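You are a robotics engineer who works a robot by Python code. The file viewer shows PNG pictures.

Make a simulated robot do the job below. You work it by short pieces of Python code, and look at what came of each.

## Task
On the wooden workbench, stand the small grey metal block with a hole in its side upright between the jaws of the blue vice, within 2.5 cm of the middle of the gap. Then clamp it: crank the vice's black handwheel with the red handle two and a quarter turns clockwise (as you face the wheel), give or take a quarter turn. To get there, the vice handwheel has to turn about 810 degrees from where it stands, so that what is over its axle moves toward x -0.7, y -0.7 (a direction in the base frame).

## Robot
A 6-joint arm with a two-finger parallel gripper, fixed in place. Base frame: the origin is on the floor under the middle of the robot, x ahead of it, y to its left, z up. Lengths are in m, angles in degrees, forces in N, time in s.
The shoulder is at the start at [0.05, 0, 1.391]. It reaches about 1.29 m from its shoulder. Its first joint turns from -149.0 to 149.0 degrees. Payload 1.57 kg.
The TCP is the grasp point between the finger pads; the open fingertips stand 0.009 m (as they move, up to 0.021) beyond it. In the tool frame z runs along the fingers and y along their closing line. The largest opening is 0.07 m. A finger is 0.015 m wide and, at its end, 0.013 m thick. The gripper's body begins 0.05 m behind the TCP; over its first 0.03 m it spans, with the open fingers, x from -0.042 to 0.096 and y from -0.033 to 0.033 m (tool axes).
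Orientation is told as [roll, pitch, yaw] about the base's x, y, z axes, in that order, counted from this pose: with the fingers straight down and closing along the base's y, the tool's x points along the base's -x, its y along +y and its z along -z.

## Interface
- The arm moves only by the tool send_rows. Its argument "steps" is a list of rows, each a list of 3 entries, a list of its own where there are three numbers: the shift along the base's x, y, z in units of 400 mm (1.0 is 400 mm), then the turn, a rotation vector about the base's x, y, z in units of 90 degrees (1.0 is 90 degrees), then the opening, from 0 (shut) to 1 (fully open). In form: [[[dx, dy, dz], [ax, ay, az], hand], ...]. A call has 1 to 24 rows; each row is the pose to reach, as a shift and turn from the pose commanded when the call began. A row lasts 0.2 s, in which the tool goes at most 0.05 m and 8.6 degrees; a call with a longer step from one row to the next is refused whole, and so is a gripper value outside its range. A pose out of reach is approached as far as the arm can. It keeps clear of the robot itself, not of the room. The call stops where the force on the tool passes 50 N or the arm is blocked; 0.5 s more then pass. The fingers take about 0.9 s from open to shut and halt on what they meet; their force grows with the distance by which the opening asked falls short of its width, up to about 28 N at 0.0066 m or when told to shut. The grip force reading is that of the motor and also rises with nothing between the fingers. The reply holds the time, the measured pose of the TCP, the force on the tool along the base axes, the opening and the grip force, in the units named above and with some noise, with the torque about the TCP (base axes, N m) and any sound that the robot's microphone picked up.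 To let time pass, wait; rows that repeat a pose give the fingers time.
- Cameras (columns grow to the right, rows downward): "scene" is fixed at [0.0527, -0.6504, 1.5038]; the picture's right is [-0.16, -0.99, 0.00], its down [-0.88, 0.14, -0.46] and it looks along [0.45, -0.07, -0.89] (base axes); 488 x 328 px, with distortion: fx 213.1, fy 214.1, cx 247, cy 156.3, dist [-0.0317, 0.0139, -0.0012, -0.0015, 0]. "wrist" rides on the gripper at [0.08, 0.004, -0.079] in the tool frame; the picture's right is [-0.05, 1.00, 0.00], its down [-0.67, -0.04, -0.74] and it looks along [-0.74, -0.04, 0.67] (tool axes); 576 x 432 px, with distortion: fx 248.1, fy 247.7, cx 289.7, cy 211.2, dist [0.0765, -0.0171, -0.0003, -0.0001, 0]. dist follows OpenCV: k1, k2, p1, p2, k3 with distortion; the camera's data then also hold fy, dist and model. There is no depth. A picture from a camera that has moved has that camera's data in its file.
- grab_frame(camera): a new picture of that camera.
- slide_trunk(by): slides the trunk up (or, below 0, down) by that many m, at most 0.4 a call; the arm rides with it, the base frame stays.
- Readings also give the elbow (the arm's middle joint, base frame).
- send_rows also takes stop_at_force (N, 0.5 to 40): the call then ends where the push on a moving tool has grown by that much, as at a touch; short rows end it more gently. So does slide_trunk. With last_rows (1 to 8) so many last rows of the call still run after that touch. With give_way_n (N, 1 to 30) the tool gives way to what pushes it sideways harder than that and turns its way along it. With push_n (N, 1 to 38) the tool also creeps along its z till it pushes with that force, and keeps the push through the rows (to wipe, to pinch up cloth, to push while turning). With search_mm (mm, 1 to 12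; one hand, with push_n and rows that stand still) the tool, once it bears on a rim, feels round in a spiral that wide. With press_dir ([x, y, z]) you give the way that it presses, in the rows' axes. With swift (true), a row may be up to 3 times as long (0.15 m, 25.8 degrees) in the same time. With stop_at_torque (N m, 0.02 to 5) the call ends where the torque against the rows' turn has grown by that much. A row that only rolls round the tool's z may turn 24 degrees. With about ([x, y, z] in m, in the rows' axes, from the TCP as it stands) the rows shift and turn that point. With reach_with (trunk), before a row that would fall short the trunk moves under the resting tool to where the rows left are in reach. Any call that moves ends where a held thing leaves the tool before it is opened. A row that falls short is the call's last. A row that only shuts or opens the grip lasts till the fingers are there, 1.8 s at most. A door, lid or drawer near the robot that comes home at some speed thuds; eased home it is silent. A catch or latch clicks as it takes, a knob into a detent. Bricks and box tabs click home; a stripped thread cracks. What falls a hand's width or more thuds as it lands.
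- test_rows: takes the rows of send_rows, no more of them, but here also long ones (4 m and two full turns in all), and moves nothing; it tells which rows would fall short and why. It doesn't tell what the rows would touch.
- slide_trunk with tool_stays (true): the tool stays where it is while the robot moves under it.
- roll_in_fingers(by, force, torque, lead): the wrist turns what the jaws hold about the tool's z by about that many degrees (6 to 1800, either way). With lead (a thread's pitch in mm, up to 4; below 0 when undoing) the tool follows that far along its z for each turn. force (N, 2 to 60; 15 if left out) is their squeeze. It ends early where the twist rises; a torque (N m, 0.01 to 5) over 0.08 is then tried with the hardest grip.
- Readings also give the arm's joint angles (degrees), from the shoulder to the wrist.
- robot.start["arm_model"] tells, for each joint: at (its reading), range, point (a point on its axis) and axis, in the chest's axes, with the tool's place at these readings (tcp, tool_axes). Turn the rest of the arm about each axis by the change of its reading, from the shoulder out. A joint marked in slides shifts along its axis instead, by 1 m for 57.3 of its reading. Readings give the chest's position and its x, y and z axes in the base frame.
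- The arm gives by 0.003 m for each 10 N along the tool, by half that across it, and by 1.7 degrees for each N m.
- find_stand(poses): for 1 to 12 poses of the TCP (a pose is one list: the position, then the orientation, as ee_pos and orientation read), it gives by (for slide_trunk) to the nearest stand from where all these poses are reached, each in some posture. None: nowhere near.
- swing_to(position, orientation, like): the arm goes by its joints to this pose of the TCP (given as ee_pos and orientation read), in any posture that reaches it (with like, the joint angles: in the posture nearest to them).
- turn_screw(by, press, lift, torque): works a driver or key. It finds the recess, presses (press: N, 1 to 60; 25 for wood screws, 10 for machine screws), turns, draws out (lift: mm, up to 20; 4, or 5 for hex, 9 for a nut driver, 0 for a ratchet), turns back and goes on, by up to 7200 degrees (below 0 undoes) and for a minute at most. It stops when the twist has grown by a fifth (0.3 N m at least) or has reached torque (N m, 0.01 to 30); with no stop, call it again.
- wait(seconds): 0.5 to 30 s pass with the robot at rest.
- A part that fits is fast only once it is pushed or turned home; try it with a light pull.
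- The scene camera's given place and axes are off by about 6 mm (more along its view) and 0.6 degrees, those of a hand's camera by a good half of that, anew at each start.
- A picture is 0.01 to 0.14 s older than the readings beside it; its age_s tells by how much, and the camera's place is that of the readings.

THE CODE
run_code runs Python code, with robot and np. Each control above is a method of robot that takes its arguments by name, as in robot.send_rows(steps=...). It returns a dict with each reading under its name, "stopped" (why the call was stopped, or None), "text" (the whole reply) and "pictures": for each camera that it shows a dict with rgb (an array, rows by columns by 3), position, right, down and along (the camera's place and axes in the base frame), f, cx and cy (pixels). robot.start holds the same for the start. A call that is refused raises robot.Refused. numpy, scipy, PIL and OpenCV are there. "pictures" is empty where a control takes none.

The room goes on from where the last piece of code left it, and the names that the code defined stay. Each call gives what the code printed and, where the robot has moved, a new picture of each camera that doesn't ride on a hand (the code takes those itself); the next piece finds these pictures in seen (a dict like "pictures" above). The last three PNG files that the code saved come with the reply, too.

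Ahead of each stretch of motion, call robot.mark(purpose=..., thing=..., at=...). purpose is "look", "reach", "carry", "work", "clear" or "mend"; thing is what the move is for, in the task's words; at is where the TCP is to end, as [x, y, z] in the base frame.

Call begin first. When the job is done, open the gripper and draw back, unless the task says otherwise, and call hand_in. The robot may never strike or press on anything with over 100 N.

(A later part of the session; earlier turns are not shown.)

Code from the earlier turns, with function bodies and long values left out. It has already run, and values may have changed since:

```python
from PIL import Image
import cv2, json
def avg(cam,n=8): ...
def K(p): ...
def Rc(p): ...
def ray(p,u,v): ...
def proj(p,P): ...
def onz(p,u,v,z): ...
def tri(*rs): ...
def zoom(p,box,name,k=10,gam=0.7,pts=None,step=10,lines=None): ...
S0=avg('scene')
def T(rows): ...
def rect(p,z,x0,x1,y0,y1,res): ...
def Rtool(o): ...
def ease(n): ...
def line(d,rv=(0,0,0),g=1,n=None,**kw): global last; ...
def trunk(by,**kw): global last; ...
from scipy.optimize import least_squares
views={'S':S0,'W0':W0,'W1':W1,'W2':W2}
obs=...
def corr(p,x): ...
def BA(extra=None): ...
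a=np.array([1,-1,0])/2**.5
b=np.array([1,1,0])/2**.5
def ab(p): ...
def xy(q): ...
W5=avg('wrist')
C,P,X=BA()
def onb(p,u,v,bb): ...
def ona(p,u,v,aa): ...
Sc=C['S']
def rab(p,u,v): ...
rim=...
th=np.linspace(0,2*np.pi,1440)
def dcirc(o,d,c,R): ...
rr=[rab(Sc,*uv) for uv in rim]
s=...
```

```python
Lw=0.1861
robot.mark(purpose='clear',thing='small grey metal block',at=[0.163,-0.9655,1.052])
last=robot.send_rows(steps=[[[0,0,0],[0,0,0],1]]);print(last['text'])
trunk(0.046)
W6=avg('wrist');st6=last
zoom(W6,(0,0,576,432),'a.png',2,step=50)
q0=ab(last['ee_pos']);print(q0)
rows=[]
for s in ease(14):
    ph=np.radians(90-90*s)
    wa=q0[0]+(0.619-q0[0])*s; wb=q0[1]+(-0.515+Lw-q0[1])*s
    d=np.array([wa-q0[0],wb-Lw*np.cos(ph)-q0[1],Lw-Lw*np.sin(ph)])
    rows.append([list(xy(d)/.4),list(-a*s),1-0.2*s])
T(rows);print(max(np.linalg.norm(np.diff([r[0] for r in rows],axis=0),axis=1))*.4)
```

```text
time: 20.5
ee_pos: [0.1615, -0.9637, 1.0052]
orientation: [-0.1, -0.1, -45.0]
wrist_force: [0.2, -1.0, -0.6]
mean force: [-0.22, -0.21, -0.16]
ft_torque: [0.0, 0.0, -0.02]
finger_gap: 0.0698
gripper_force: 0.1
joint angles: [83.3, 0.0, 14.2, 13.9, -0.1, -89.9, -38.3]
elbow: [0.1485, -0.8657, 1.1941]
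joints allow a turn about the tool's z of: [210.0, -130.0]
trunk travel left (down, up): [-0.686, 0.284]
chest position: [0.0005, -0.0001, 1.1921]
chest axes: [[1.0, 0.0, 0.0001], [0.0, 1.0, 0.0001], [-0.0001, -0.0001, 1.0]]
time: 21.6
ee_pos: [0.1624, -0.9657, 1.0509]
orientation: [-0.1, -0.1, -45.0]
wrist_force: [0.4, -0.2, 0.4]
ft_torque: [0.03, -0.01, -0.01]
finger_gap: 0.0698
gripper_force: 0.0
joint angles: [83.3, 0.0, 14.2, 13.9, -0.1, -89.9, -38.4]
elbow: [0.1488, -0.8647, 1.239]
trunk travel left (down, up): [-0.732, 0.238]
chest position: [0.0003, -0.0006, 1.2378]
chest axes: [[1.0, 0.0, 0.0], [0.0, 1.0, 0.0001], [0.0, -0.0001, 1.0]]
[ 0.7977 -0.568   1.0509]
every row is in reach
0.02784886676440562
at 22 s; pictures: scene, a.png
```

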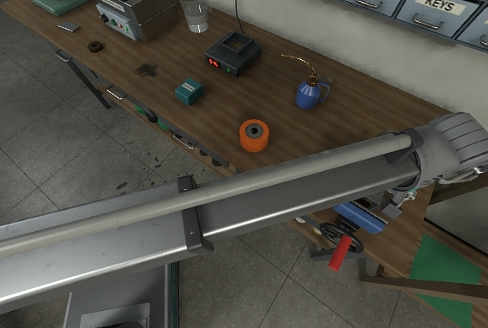

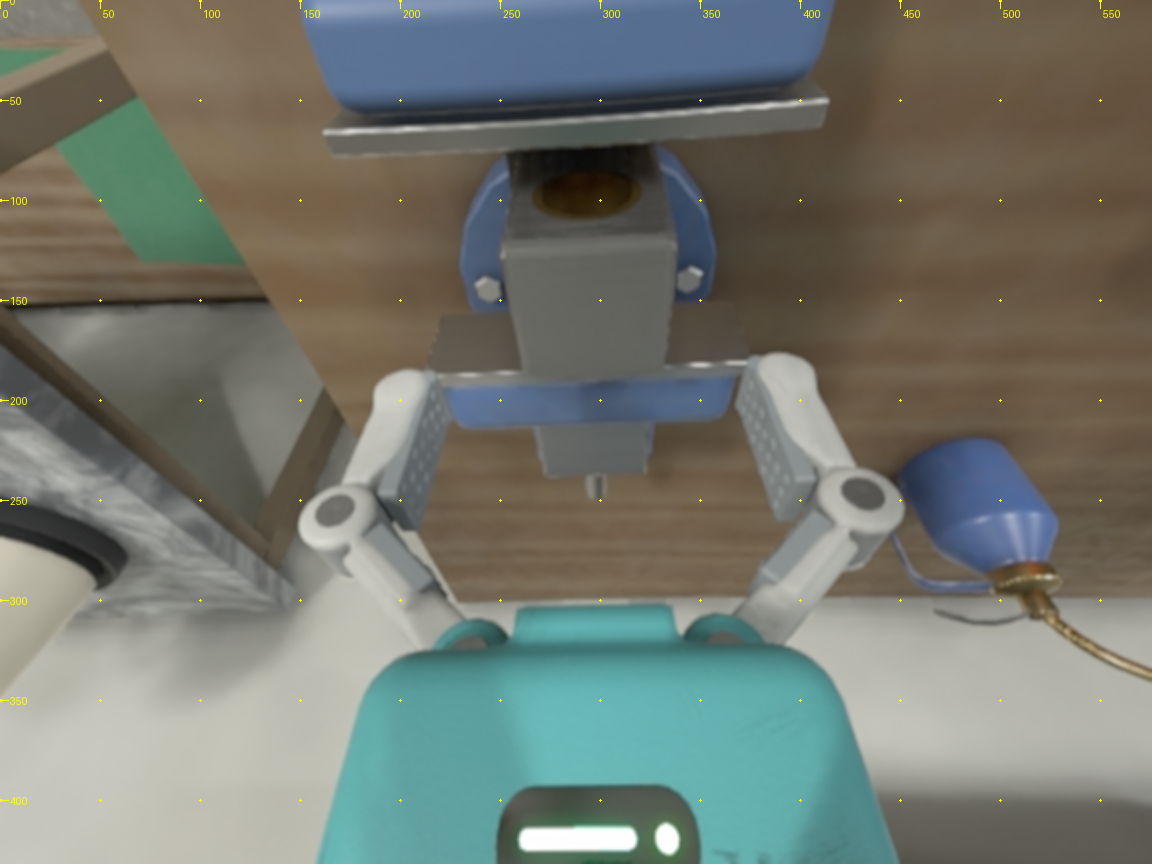

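```python
robot.mark(purpose='reach',thing="red handle of the vice's handwheel",at=list(xy([0.619,-0.569,0.975])))
last=robot.send_rows(steps=rows);print(last['text']);print(ab(last['ee_pos']))
W7=avg('wrist');st7=last
zoom(W7,(0,0,576,432),'a.png',2,step=50)
```

```text
time: 25.3
ee_pos: [0.0738, -0.8021, 1.2378]
orientation: [-90.1, 0.0, -45.1]
wrist_force: [0.0, 0.2, -0.3]
ft_torque: [0.02, 0.03, 0.01]
finger_gap: 0.0567
gripper_force: 0.2
joint angles: [77.0, 0.0, 6.1, 5.8, -90.2, -58.1, 0.1]
elbow: [0.1835, -0.5759, 1.2387]
joints allow a turn about the tool's z of: [170.0, -170.0]
trunk travel left (down, up): [-0.732, 0.238]
chest position: [0.0004, -0.0006, 1.2378]
chest axes: [[1.0, 0.0, 0.0], [0.0, 1.0, 0.0001], [0.0, -0.0001, 1.0]]
[ 0.6194 -0.515   1.2378]
at 25 s; pictures: scene, a.png
```

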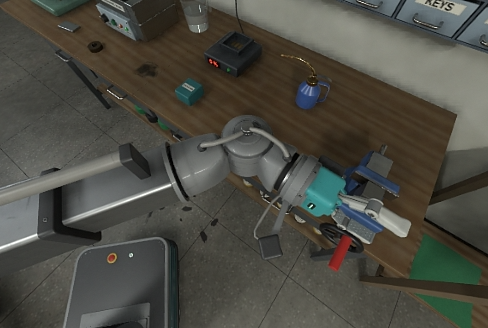

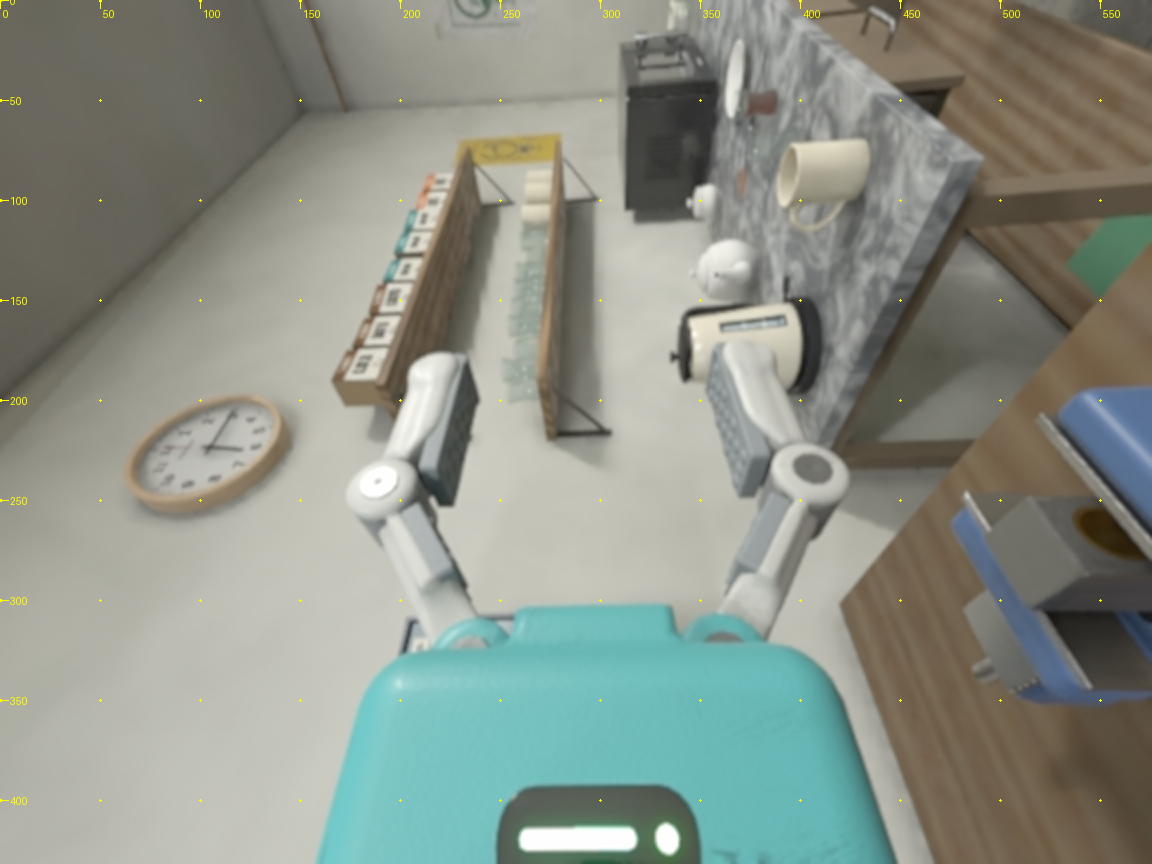

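```python
trunk(-0.263);print(ab(last['ee_pos']))
W8=avg('wrist');st8=last;S8=avg('scene')
zoom(W8,(0,0,576,432),'a.png',2,step=50)
zoom(S8,(240,130,420,290),'b.png',6)
```

```text
time: 28.9
ee_pos: [0.0731, -0.803, 0.975]
orientation: [-90.0, 0.0, -45.1]
wrist_force: [0.0, 0.4, -1.1]
ft_torque: [0.04, 0.05, 0.0]
finger_gap: 0.0567
gripper_force: 0.2
joint angles: [77.0, 0.0, 6.1, 5.9, -90.0, -58.1, 0.0]
elbow: [0.1788, -0.5722, 0.975]
trunk travel left (down, up): [-0.469, 0.501]
chest position: [-0.0008, 0.0001, 0.9757]
chest axes: [[1.0, 0.0, 0.0001], [0.0, 1.0, 0.0], [-0.0001, 0.0, 1.0]]
[ 0.6195 -0.5161  0.975 ]
at 29 s; pictures: scene, a.png, b.png
```

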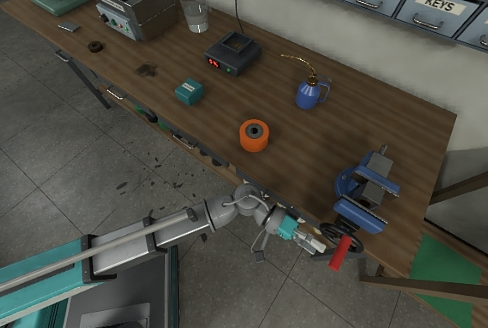

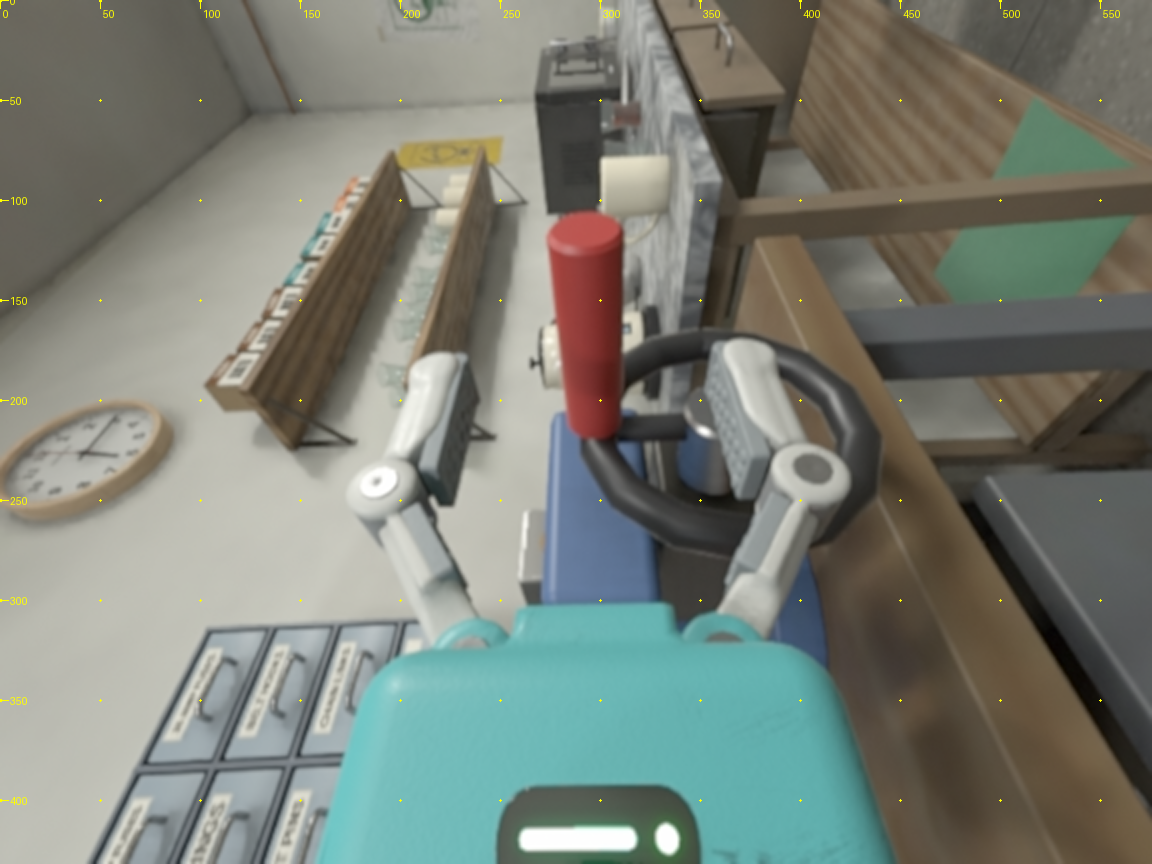

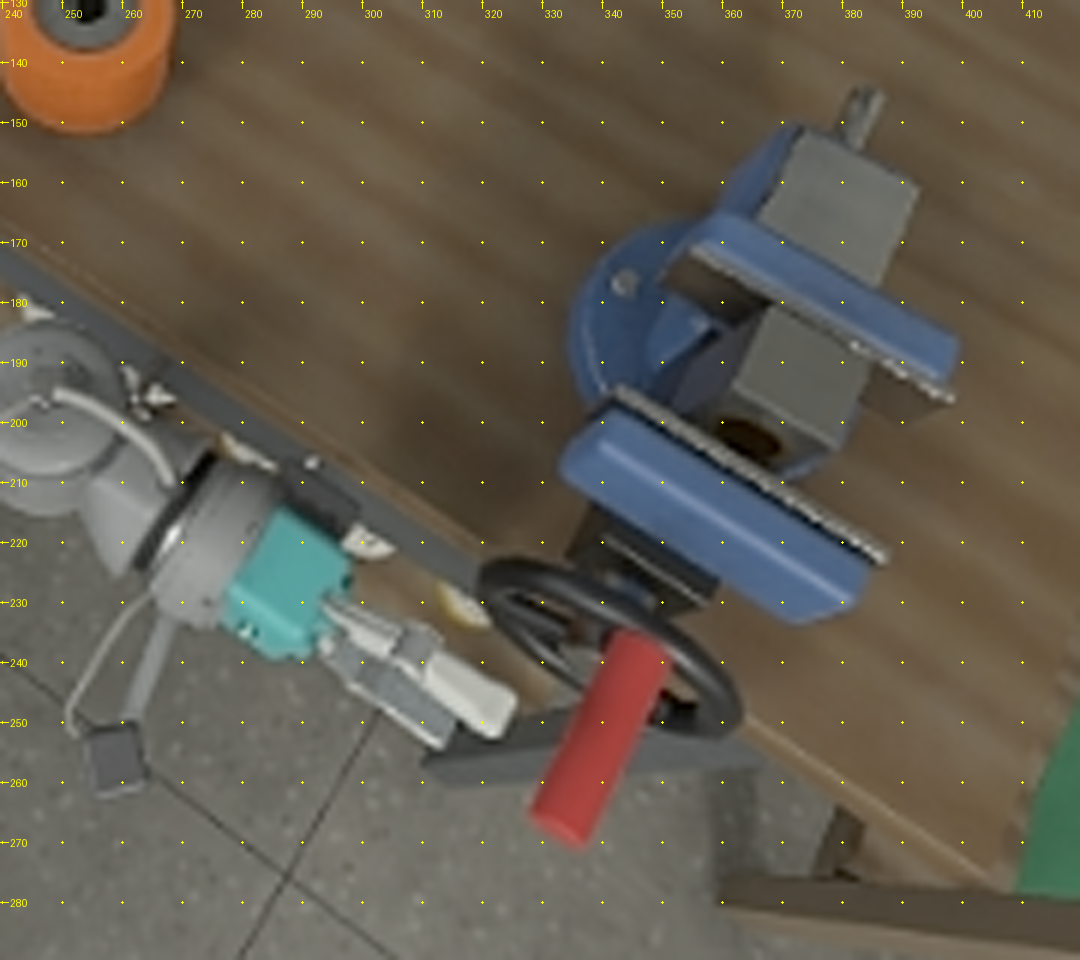

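```python
zoom(W8,(260,95,455,290),'a.png',6,gam=.6)
zoom(W6,(150,30,430,260),'b.png',5)
zoom(W7,(460,180,576,360),'c.png',6)
```

```text
at 29 s; pictures: a.png, b.png, c.png
```

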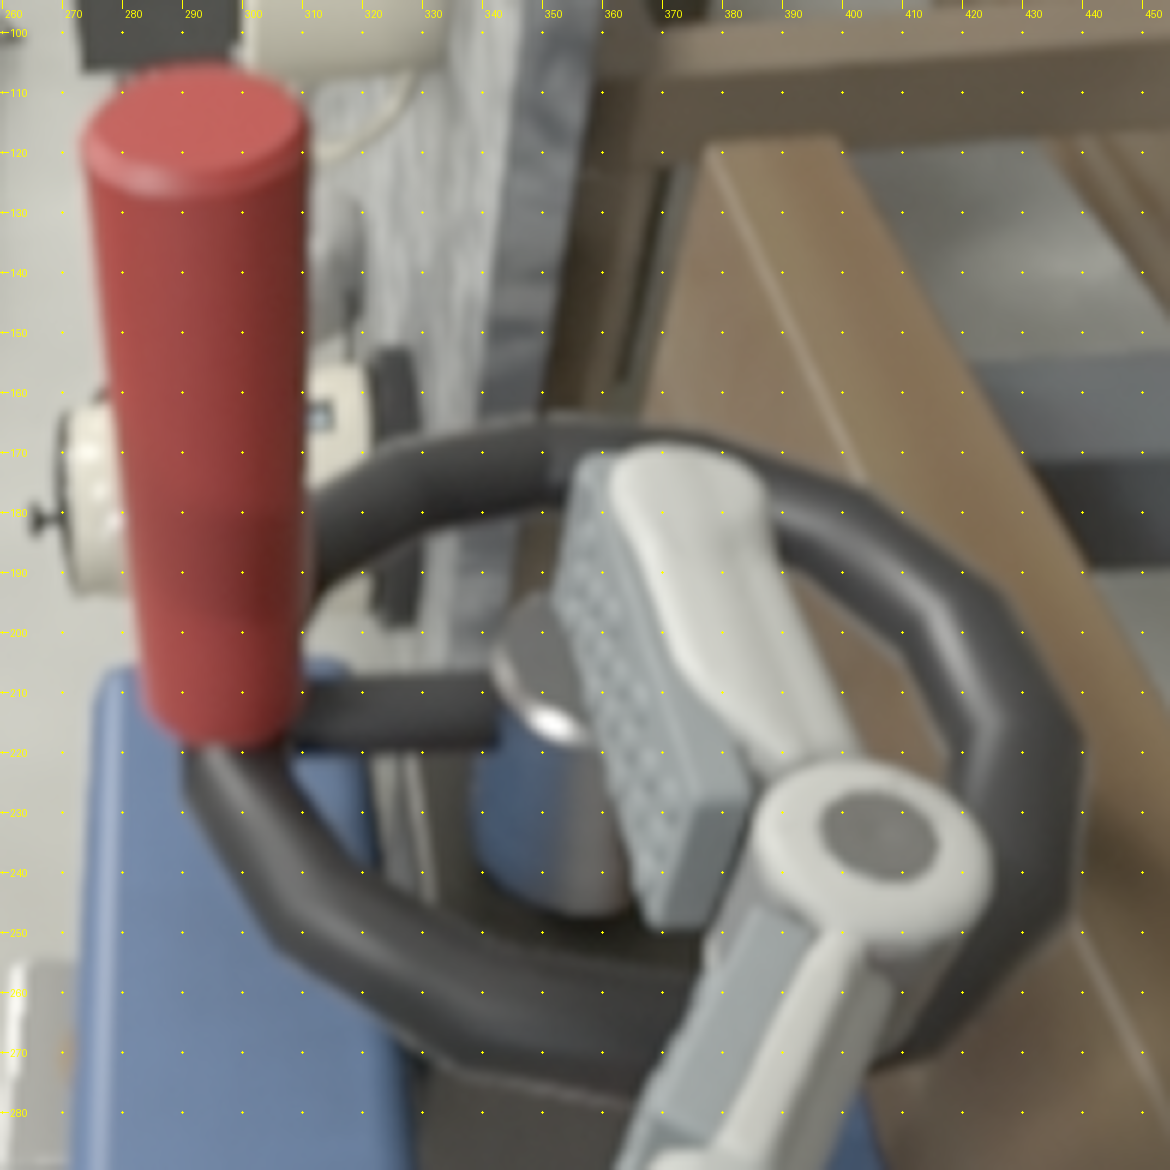

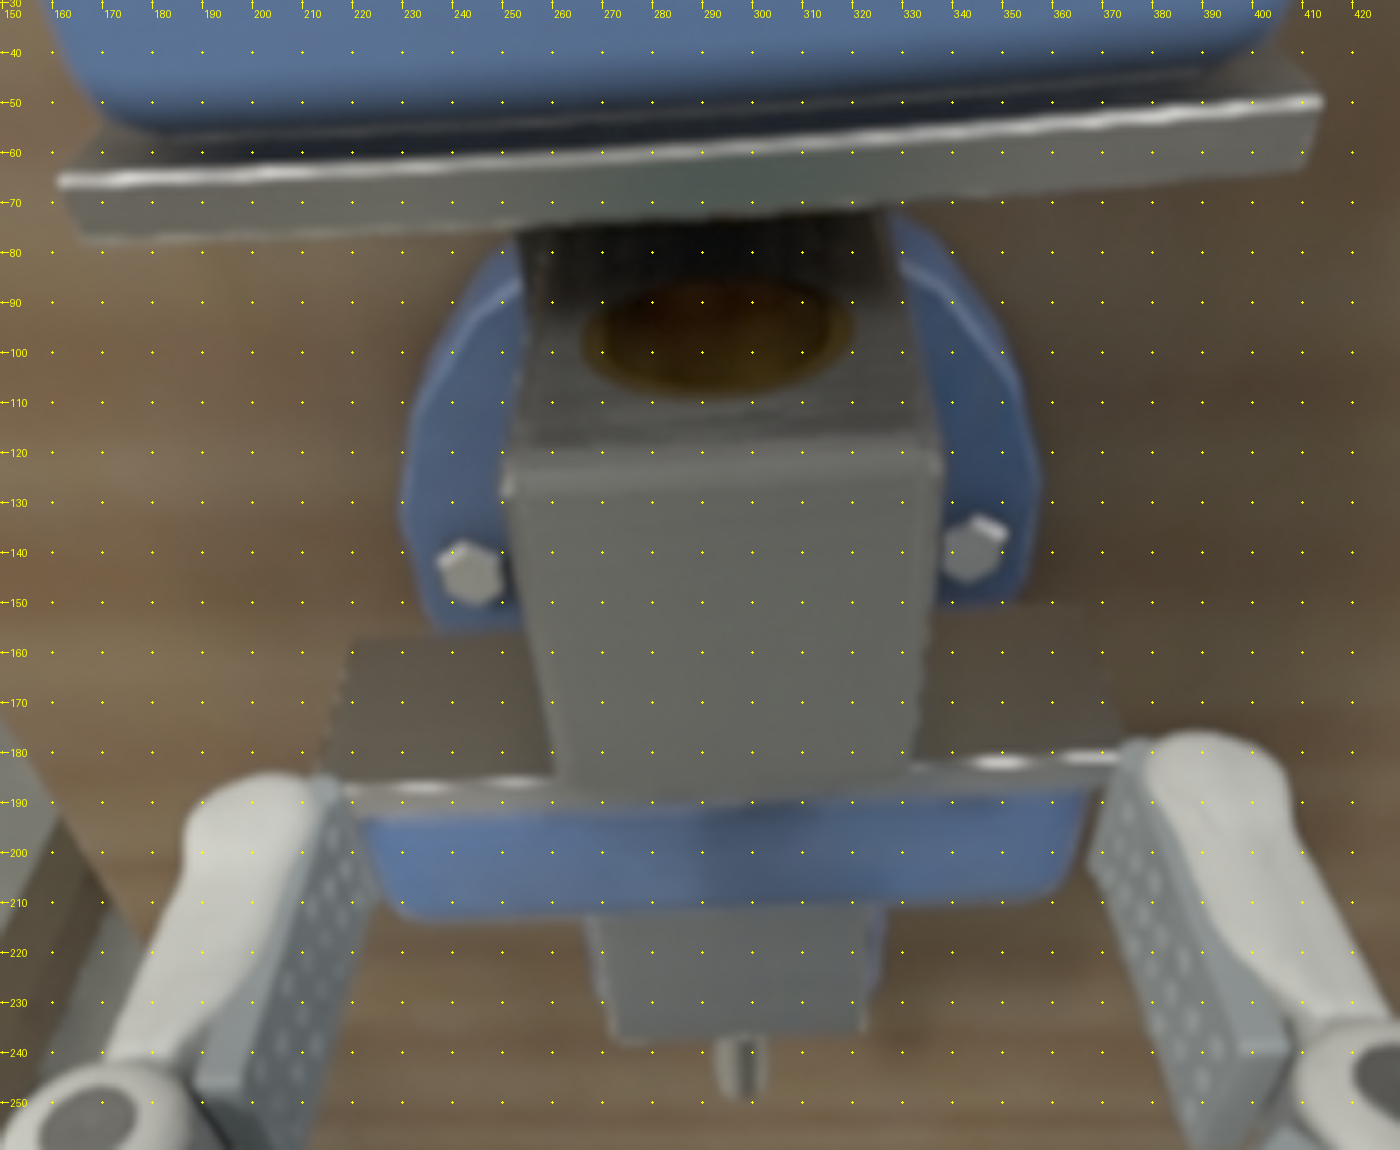

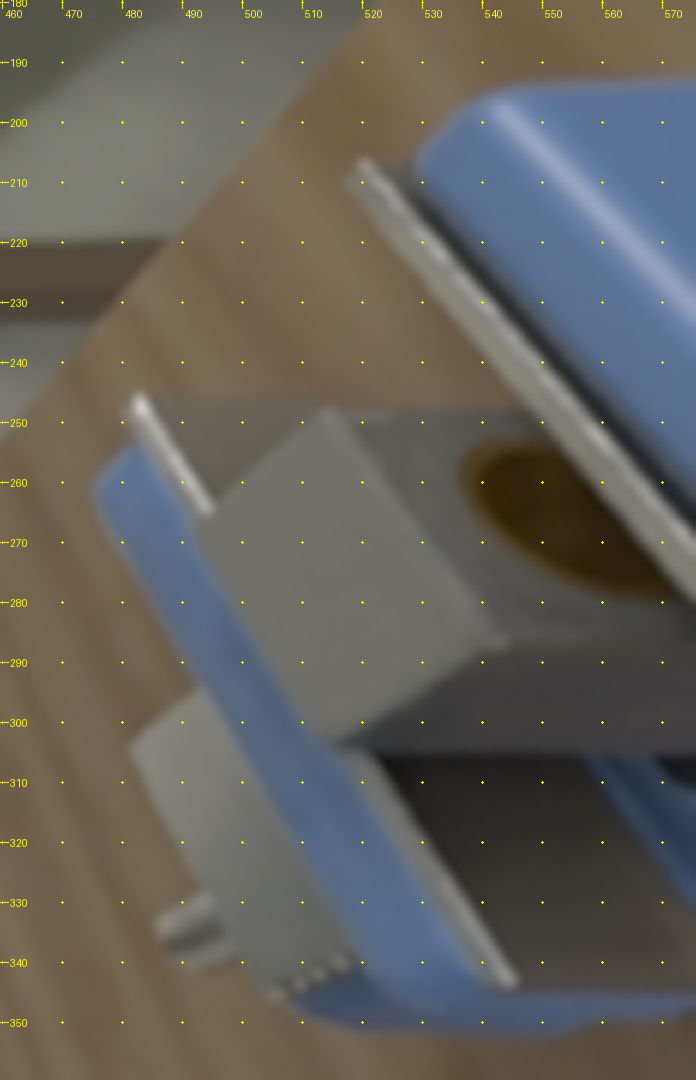

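```python
views.update(W6=W6,W7=W7,W8=W8)
obs['mL']['W6']=(410.5,63.8);obs['mR']['W6']=(165.5,78.7);obs['mR']['W7']=(516.7,209.5)
obs['fR']['W7']=(483,245);obs['fL']['W7']=(546.3,343.8)
obs['fRb']['W6']=(220,157);obs['fLb']['W6']=(366,150.3)
obs['boltL']={'S':(343.7,176.7),'W6':(343.7,139.7)};obs['boltR']={'S':(378.6,196.8),'W6':(244,144.6)}
obs['hend']={'S':(332.5,268),'W8':(292.2,115.4)}
obs['bl1']={'W6':(249.3,125.5),'W7':(514,247.3),'S':(379.8,204.7)};obs['bl2']={'W6':(338.7,120.5),'W7':(544.5,286.5),'S':(361.5,194)}
obs['bcorner']={'W8':(377.3,118.5),'S':(408,278.5)}; del obs['bcorner']
C,P,X=BA();Sc=C['S']
for k in ['fL','fR','mL','mR','fLb','fRb','boltL','boltR','hend','bl1','bl2','far','right','near','left']: print(k,ab(P[k]))
rimW=[(312,176),(323,169),(337,165),(351,163),(378,166),(403,175),(415,184),(426,194),(434,207),(440.5,219),(439.5,235),(437,249),(427,260),(416,270),(363,278),(350,275.5),(337,273),(321,262.5),(305,252),(297,238),(290,225)]
rimWi=[(314,194),(327,185),(350,179),(393,190.5),(409,204),(418,221),(308,223),(320,240),(343,252),(372,257)]
ro=[rab(Sc,*uv) for uv in rim]+[rab(C['W8'],*uv) for uv in rimW+rimWi]
s=least_squares(lambda x:[dcirc(o,d,x[:3],x[3])-x[4] for o,d in ro],[0.688,-.5688,0.93,0.05,0.006],x_scale=.001);print('wheel',s.x,np.abs(s.fun).max())
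hW=[(273.4,120),(277,150),(280.3,180),(283.5,208),(311.2,115),(311,150),(310.2,180),(309.8,205)]
hS=[(341,236),(336.5,245.5),(332,255),(327.7,264.5),(351.3,241),(346.7,250.5),(342.2,260),(337.8,269.7)]
rh=[rab(Sc,*uv) for uv in hS]+[rab(C['W8'],*uv) for uv in hW]
def dl(o,d,c):
    n=np.cross(d,[1,0,0]);n/=np.linalg.norm(n);return abs((np.array([0,c[0],c[1]])-o)@n)
s2=least_squares(lambda x:[dl(o,d,x)-x[2] for o,d in rh],[-.569,.975,.011],x_scale=.001);print('handle',s2.x,np.abs(s2.fun).max())
print('hub face',onb(C['W8'],360,204.5,s.x[1]))
```

```text
cost 21.455407142870477 scene [-0.0031 -0.0035  0.0096] [ 0.072   0.0123 -0.1594] wrist [-0.0041 -0.0021  0.0003] [ 0.3944  0.0199 -0.1791]
fL [ 0.8327 -0.5134  0.9999]
fR [ 0.8317 -0.6279  1.0013]
mL [ 0.7618 -0.5132  1.    ]
mR [ 0.7613 -0.6279  1.002 ]
fLb [ 0.8326 -0.5138  0.9656]
fRb [ 0.8331 -0.6285  0.9647]
boltL [ 0.8729 -0.5154  0.887 ]
boltR [ 0.8719 -0.6262  0.8893]
hend [ 0.6055 -0.5706  0.9768]
bl1 [ 0.7782 -0.59    1.0164]
bl2 [ 0.7783 -0.5463  1.0157]
far [ 0.8823 -0.0334  0.9301]
right [ 0.8816 -0.076   0.9316]
near [ 0.8405 -0.0757  0.9313]
left [ 0.8417 -0.0332  0.929 ]
wheel [ 0.6884 -0.5696  0.927   0.0494  0.0071] 0.0024469948927605635
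handle [-0.5698  0.9768  0.0108] 0.0009973499788667184
hub face [ 0.6799 -0.5696  0.928 ]
at 29 s; pictures: none, as the robot has not moved
```

```python
zw=0.975; cmd=np.array([0.6193,-0.5153,0.975])
def phi(z): return np.degrees(np.arcsin((zw-z)/Lw))
def mkrows(pts,g):
    gs=g if hasattr(g,'__len__') else [g]*len(pts)
    return [[list(xy(np.array(p)-cmd)/.4),list(a*(phi(p[2])-phi(cmd[2]))/90),float(gg)] for p,gg in zip(pts,gs)]
log=[]
def go(pts,g,**kw):
    global cmd,last
    last=robot.send_rows(steps=mkrows(pts,g),**kw);print(last['text'])
    cmd=np.array(pts[-1],float) if not last['stopped'] else ab(last['ee_pos'])
    print('cmd',cmd,'is',ab(last['ee_pos']),'F',ab(last.get('mean force',last['wrist_force'])),'M',ab(last['ft_torque']));log.append((cmd.copy(),last))
bc,zc,rc=-0.570,0.927,0.0498
goal=np.array([0.626,bc,zc+rc])
robot.mark(purpose='reach',thing="red handle of the vice's handwheel",at=list(xy(goal)))
e=ease(5)
go([cmd+(goal-cmd)*s for s in e]+[goal],[0.8-0.2*s for s in e]+[0])
W9=avg('wrist');st9=last;S9=avg('scene')
zoom(W9,(130,60,480,380),'a.png',3,step=20)
zoom(S9,(240,130,420,290),'b.png',6)
```

```text
time: 30.9
ee_pos: [0.0396, -0.8457, 0.9737]
orientation: [-90.3, 0.0, -45.2]
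wrist_force: [0.7, 1.5, -5.4]
ft_torque: [-0.04, 0.03, 0.03]
finger_gap: 0.0212
gripper_force: 26.7
joint angles: [80.4, 0.0, 7.1, 6.9, -90.4, -54.8, 0.3]
elbow: [0.1543, -0.6156, 0.9747]
joints allow a turn about the tool's z of: [170.0, -170.0]
trunk travel left (down, up): [-0.469, 0.501]
chest position: [-0.0004, -0.0015, 0.9742]
chest axes: [[1.0, 0.0, 0.0], [0.0, 1.0, 0.0007], [0.0, -0.0007, 1.0]]
cmd [ 0.626  -0.57    0.9768] is [ 0.626  -0.57    0.9737] F [-0.5657  1.5556 -5.4   ] M [-0.0495 -0.0071  0.03  ]
at 31 s; pictures: scene, a.png, b.png
```

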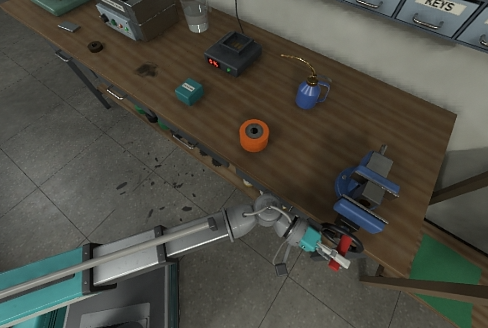

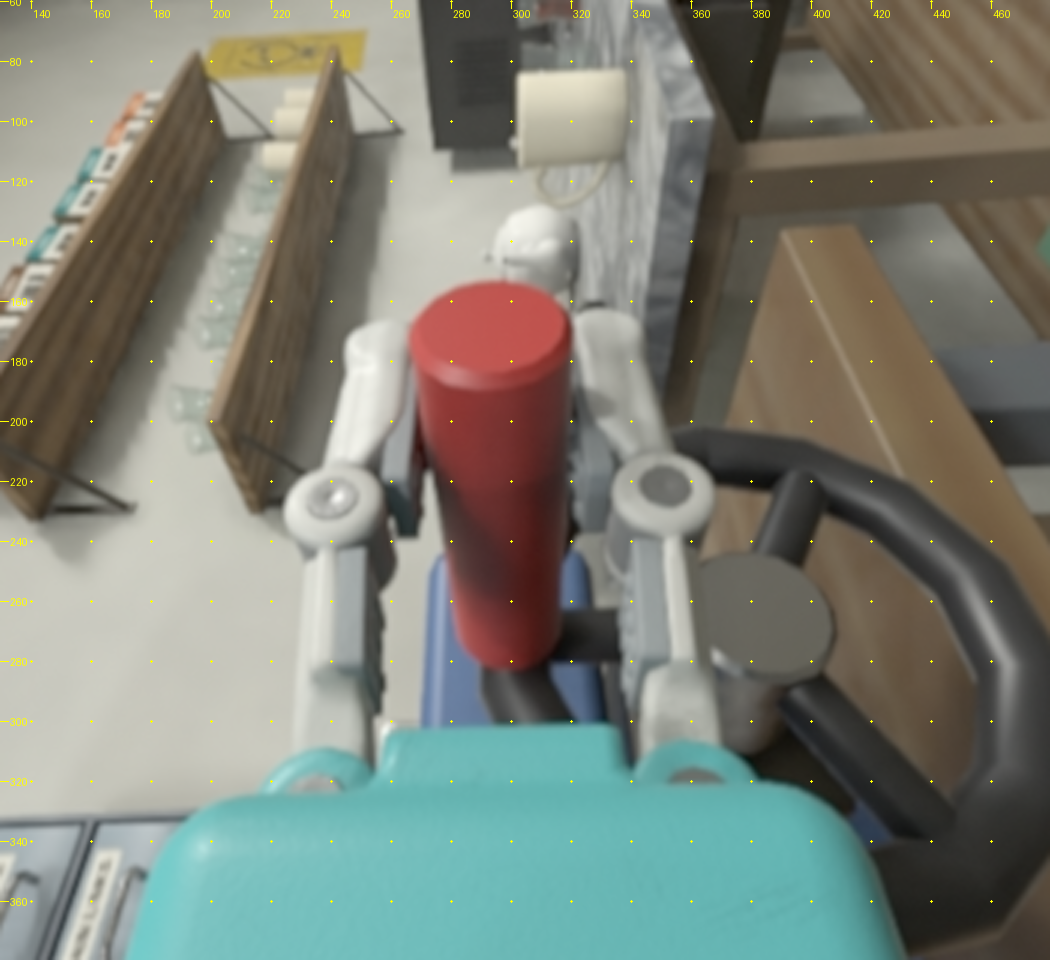

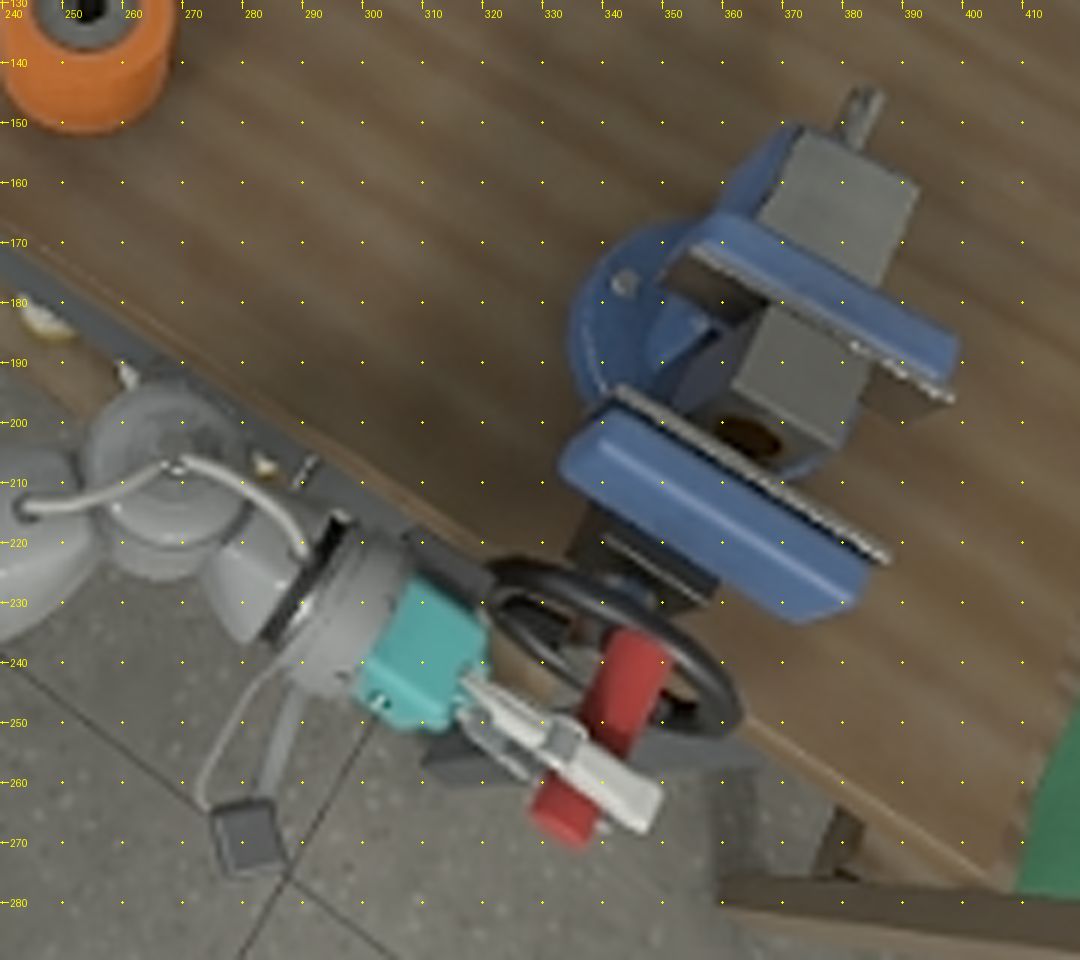

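```python
zc=0.925; a0=0.626
def cp(t,lead=0): return np.array([a0+lead*t/360,bc-rc*np.sin(np.radians(t)),zc+rc*np.cos(np.radians(t))])
pts=[cp(t,0.004) for t in (6,16,28,40,52,64,76,85,90)]
r=T(mkrows(pts,0)); T(mkrows([cp(t) for t in range(15,361,15)],0))
if 'every row' in r['text']:
    robot.mark(purpose='work',thing="vice's handwheel",at=list(xy(cp(810))))
    go(pts,0)
W10=avg('wrist');S10=avg('scene')
zoom(W10,(130,60,480,380),'a.png',3,step=20)
zoom(S10,(240,130,420,290),'b.png',6)
```

```text
every row is in reach
every row is in reach
time: 33.0
ee_pos: [0.0004, -0.8872, 0.9242]
orientation: [-74.4, 0.0, -45.2]
wrist_force: [-8.2, -10.3, 4.7]
ft_torque: [0.14, -0.09, 0.03]
finger_gap: 0.0203
gripper_force: 28.2
joint angles: [84.1, 0.0, 8.2, 8.0, -70.3, -52.9, -12.3]
elbow: [0.1197, -0.6572, 0.9755]
joints allow a turn about the tool's z of: [180.0, -160.0]
trunk travel left (down, up): [-0.469, 0.501]
chest position: [-0.0008, 0.0004, 0.9746]
chest axes: [[1.0, 0.0, 0.0007], [0.0, 1.0, 0.0004], [-0.0007, -0.0004, 1.0]]
cmd [ 0.627  -0.6198  0.925 ] is [ 0.6276 -0.6271  0.9242] F [  1.4849 -13.0815   4.7   ] M [0.1626 0.0354 0.03  ]
at 33 s; pictures: scene, a.png, b.png
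```

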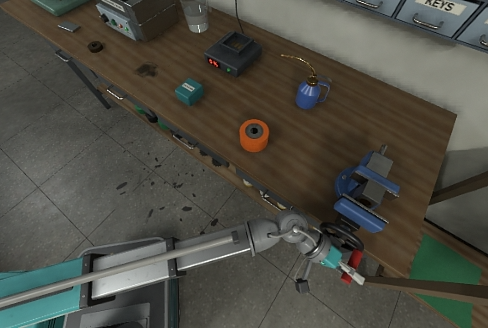

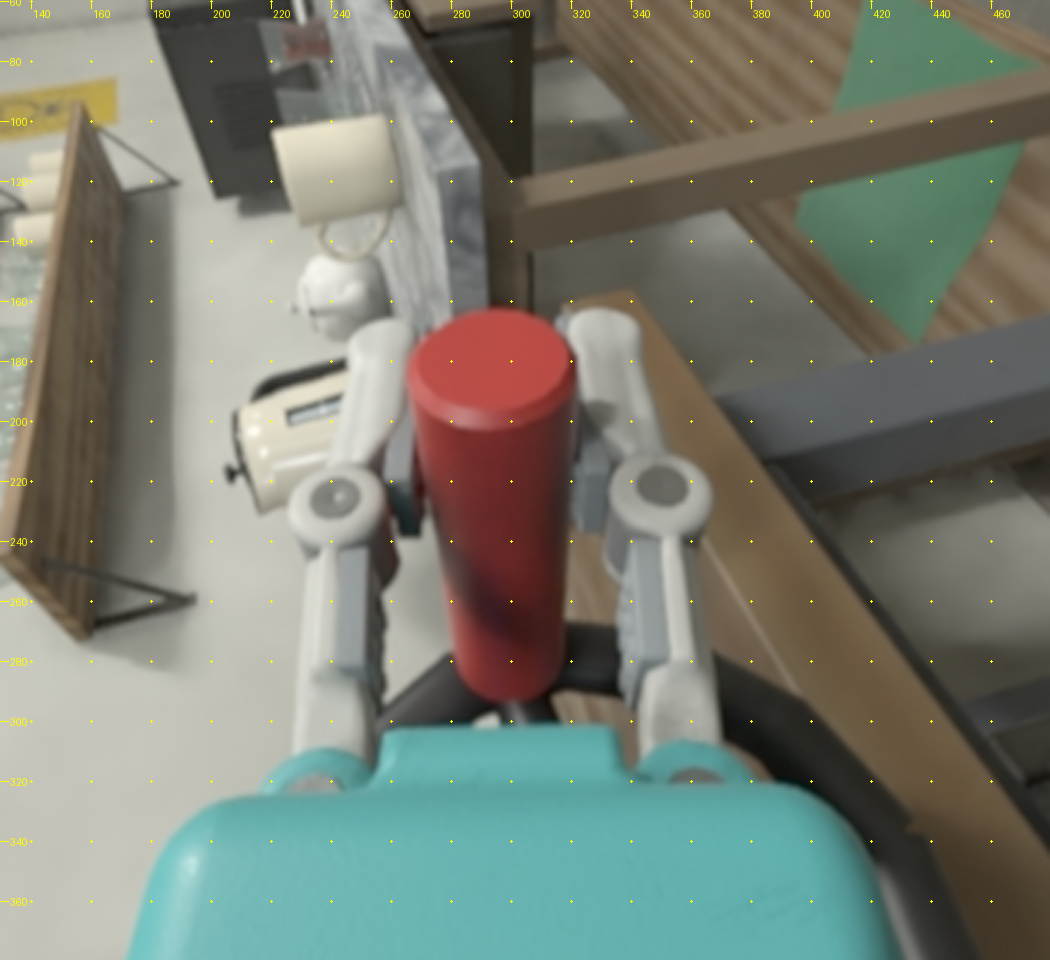

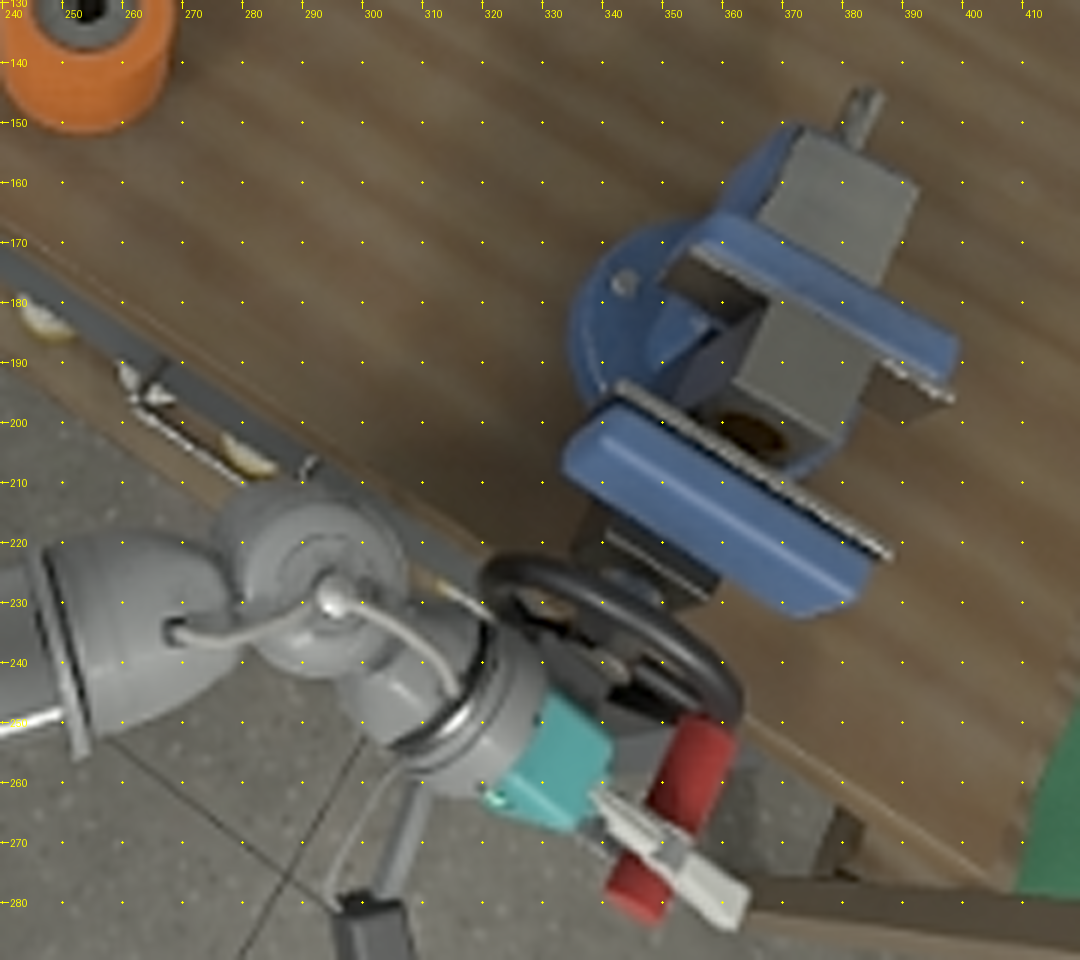

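```python
def wc(p): return corr(p,X[6:12])
def redmask(p):
    im=np.array(p['rgb'],float); return (im[...,0]-im[...,1])/(im[...,0]+im[...,1]+10)
def fit_handle(p,init,fixr=None,fixL=None,thr=.24):
    m=redmask(p);k=4;M=(cv2.resize(m,None,fx=k,fy=k,interpolation=cv2.INTER_CUBIC)>thr).astype(np.uint8)
    cs,_=cv2.findContours(M,cv2.RETR_EXTERNAL,cv2.CHAIN_APPROX_NONE)
    c0=proj(p,xy([init[0]+.01,init[1],init[2]]))[0]
    c=max(cs,key=lambda c:cv2.pointPolygonTest(c,(float(c0[0]*k),float(c0[1]*k)),True))[:,0][::12];c=(c+.5)/k-.5
    t=np.linspace(0,2*np.pi,90)
    def f(x):
        r=fixr or x[3];L=fixL or x[4]
        Q=[xy([x[0]+l,x[1]+r*np.cos(u),x[2]+r*np.sin(u)]) for l in (0,L) for u in t]
        h=cv2.convexHull(proj(p,Q).astype(np.float32))
        return [cv2.pointPolygonTest(h,(float(u),float(v)),True) for u,v in c]
    s=least_squares(f,list(init)+[.011,.075],diff_step=None,jac='3-point',x_scale=.001,loss='soft_l1',f_scale=.5)
    return s.x,np.median(np.abs(s.fun))
def intool(q,st): return Rtool(st['orientation']).T@(xy(q)-np.array(st['ee_pos']))
st10=last
for W_,st,ini in ((W8,st8,[.6055,-.57,.976]),(W9,st9,[.6055,-.57,.976]),(W10,st10,[.607,-.62,.926])):
    x,e=fit_handle(wc(W_),ini,fixr=.011);print(x,e,'tool',intool(x[:3],st))
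# pad ends in the tool frame
for uv in [(268,238),(324,236),(316,163)]:
    o,d=ray(wc(W10),*uv);Rt=Rtool(st10['orientation']);o=Rt.T@(o-st10['ee_pos']);d=Rt.T@d
    print([o+d*(xx-o[0])/d[0] for xx in (-.0075,.0075)])
def shift(p,q,box,z):
    x0,y0,x1,y1=box;A_=p['rgb'].mean(2).astype(np.float32);B_=q['rgb'].mean(2).astype(np.float32)
    Mx=np.array([[1,0,x0],[0,1,y0]],np.float32);_,Mx=cv2.findTransformECC(A_[y0:y1,x0:x1],B_,Mx,cv2.MOTION_TRANSLATION,(3,200,1e-6),None,1)
    u,v=(x0+x1)/2,(y0+y1)/2;return ab(onz(Sc,u+Mx[0,2]-x0,v+Mx[1,2]-y0,z)-onz(Sc,u,v,z))
print('jaw',shift(S9,S10,(366,212,392,236),1.0),'slide',shift(S9,S10,(345,222,362,233),.95),'block',shift(S9,S10,(358,190,378,207),1.01))
```

```text
[ 0.6097 -0.5799  0.9771  0.0108  0.0855] 0.23229152278347892 tool [ 0.0097 -0.0021  0.0638]
[ 0.6106 -0.5767  0.9775  0.0104  0.0882] 0.7222250132859985 tool [ 0.0153 -0.0038  0.0068]
[ 0.611  -0.6246  0.9264  0.0045  0.0887] 1.1413292584756054 tool [ 0.0166 -0.0015 -0.0029]
[array([-0.0075, -0.0139, -0.0146]), array([ 0.0075, -0.0115, -0.0253])]
[array([-0.0075,  0.0113, -0.0145]), array([ 0.0075,  0.0095, -0.0252])]
[array([-0.0075,  0.0114,  0.0378]), array([0.0075, 0.0097, 0.0186])]
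jaw [ 0.002  -0.0002  0.    ] slide [ 0.002  -0.0002  0.    ] block [0.002 0.    0.   ]
at 33 s; pictures: none, as the robot has not moved
```

```python
W10=avg('wrist',24)
def at_toolx(W_,st,uv,xx):
    o,d=ray(wc(W_),*uv);Rt=Rtool(st['orientation']);o=Rt.T@(o-st['ee_pos']);d=Rt.T@d;return o+d*(xx-o[0])/d[0]
print(at_toolx(W9,st9,(293,170),.0205),at_toolx(W10,st10,(293.5,180.7),.020))
ims=[]
for W_ in (W9,W10):
    g=W_['rgb'][145:300,255:335,0].astype(np.float32)
    g=cv2.resize(g,None,fx=7,fy=7,interpolation=cv2.INTER_CUBIC)
    h=g-cv2.GaussianBlur(g,(0,0),16)
    ims.append(np.clip(128+h*14,0,255))
Image.fromarray(np.hstack(ims).astype(np.uint8)).save('a.png')
zoom(S10,(300,205,385,295),'b.png',12,step=5,gam=.6)
for z in (0.925,0.93): print([ab(onz(Sc,*uv,z)) for uv in [(345.2,280),(357.5,251.5)]])
print(ab(tri(ray(Sc,345.2,280),ray(wc(W10),293.5,180.7))[0]),ab(tri(ray(Sc,332.5,268),ray(wc(W9),293,170))[0]))
```

```text
[ 0.0205 -0.0035 -0.0004] [ 0.02   -0.0011 -0.0077]
[array([ 0.6101, -0.6218,  0.925 ]), array([ 0.6851, -0.621 ,  0.925 ])]
[array([ 0.6091, -0.62  ,  0.93  ]), array([ 0.6835, -0.6192,  0.93  ])]
[ 0.6095 -0.6214  0.9269] [ 0.6056 -0.5703  0.9772]
at 33 s; pictures: a.png, b.png
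```

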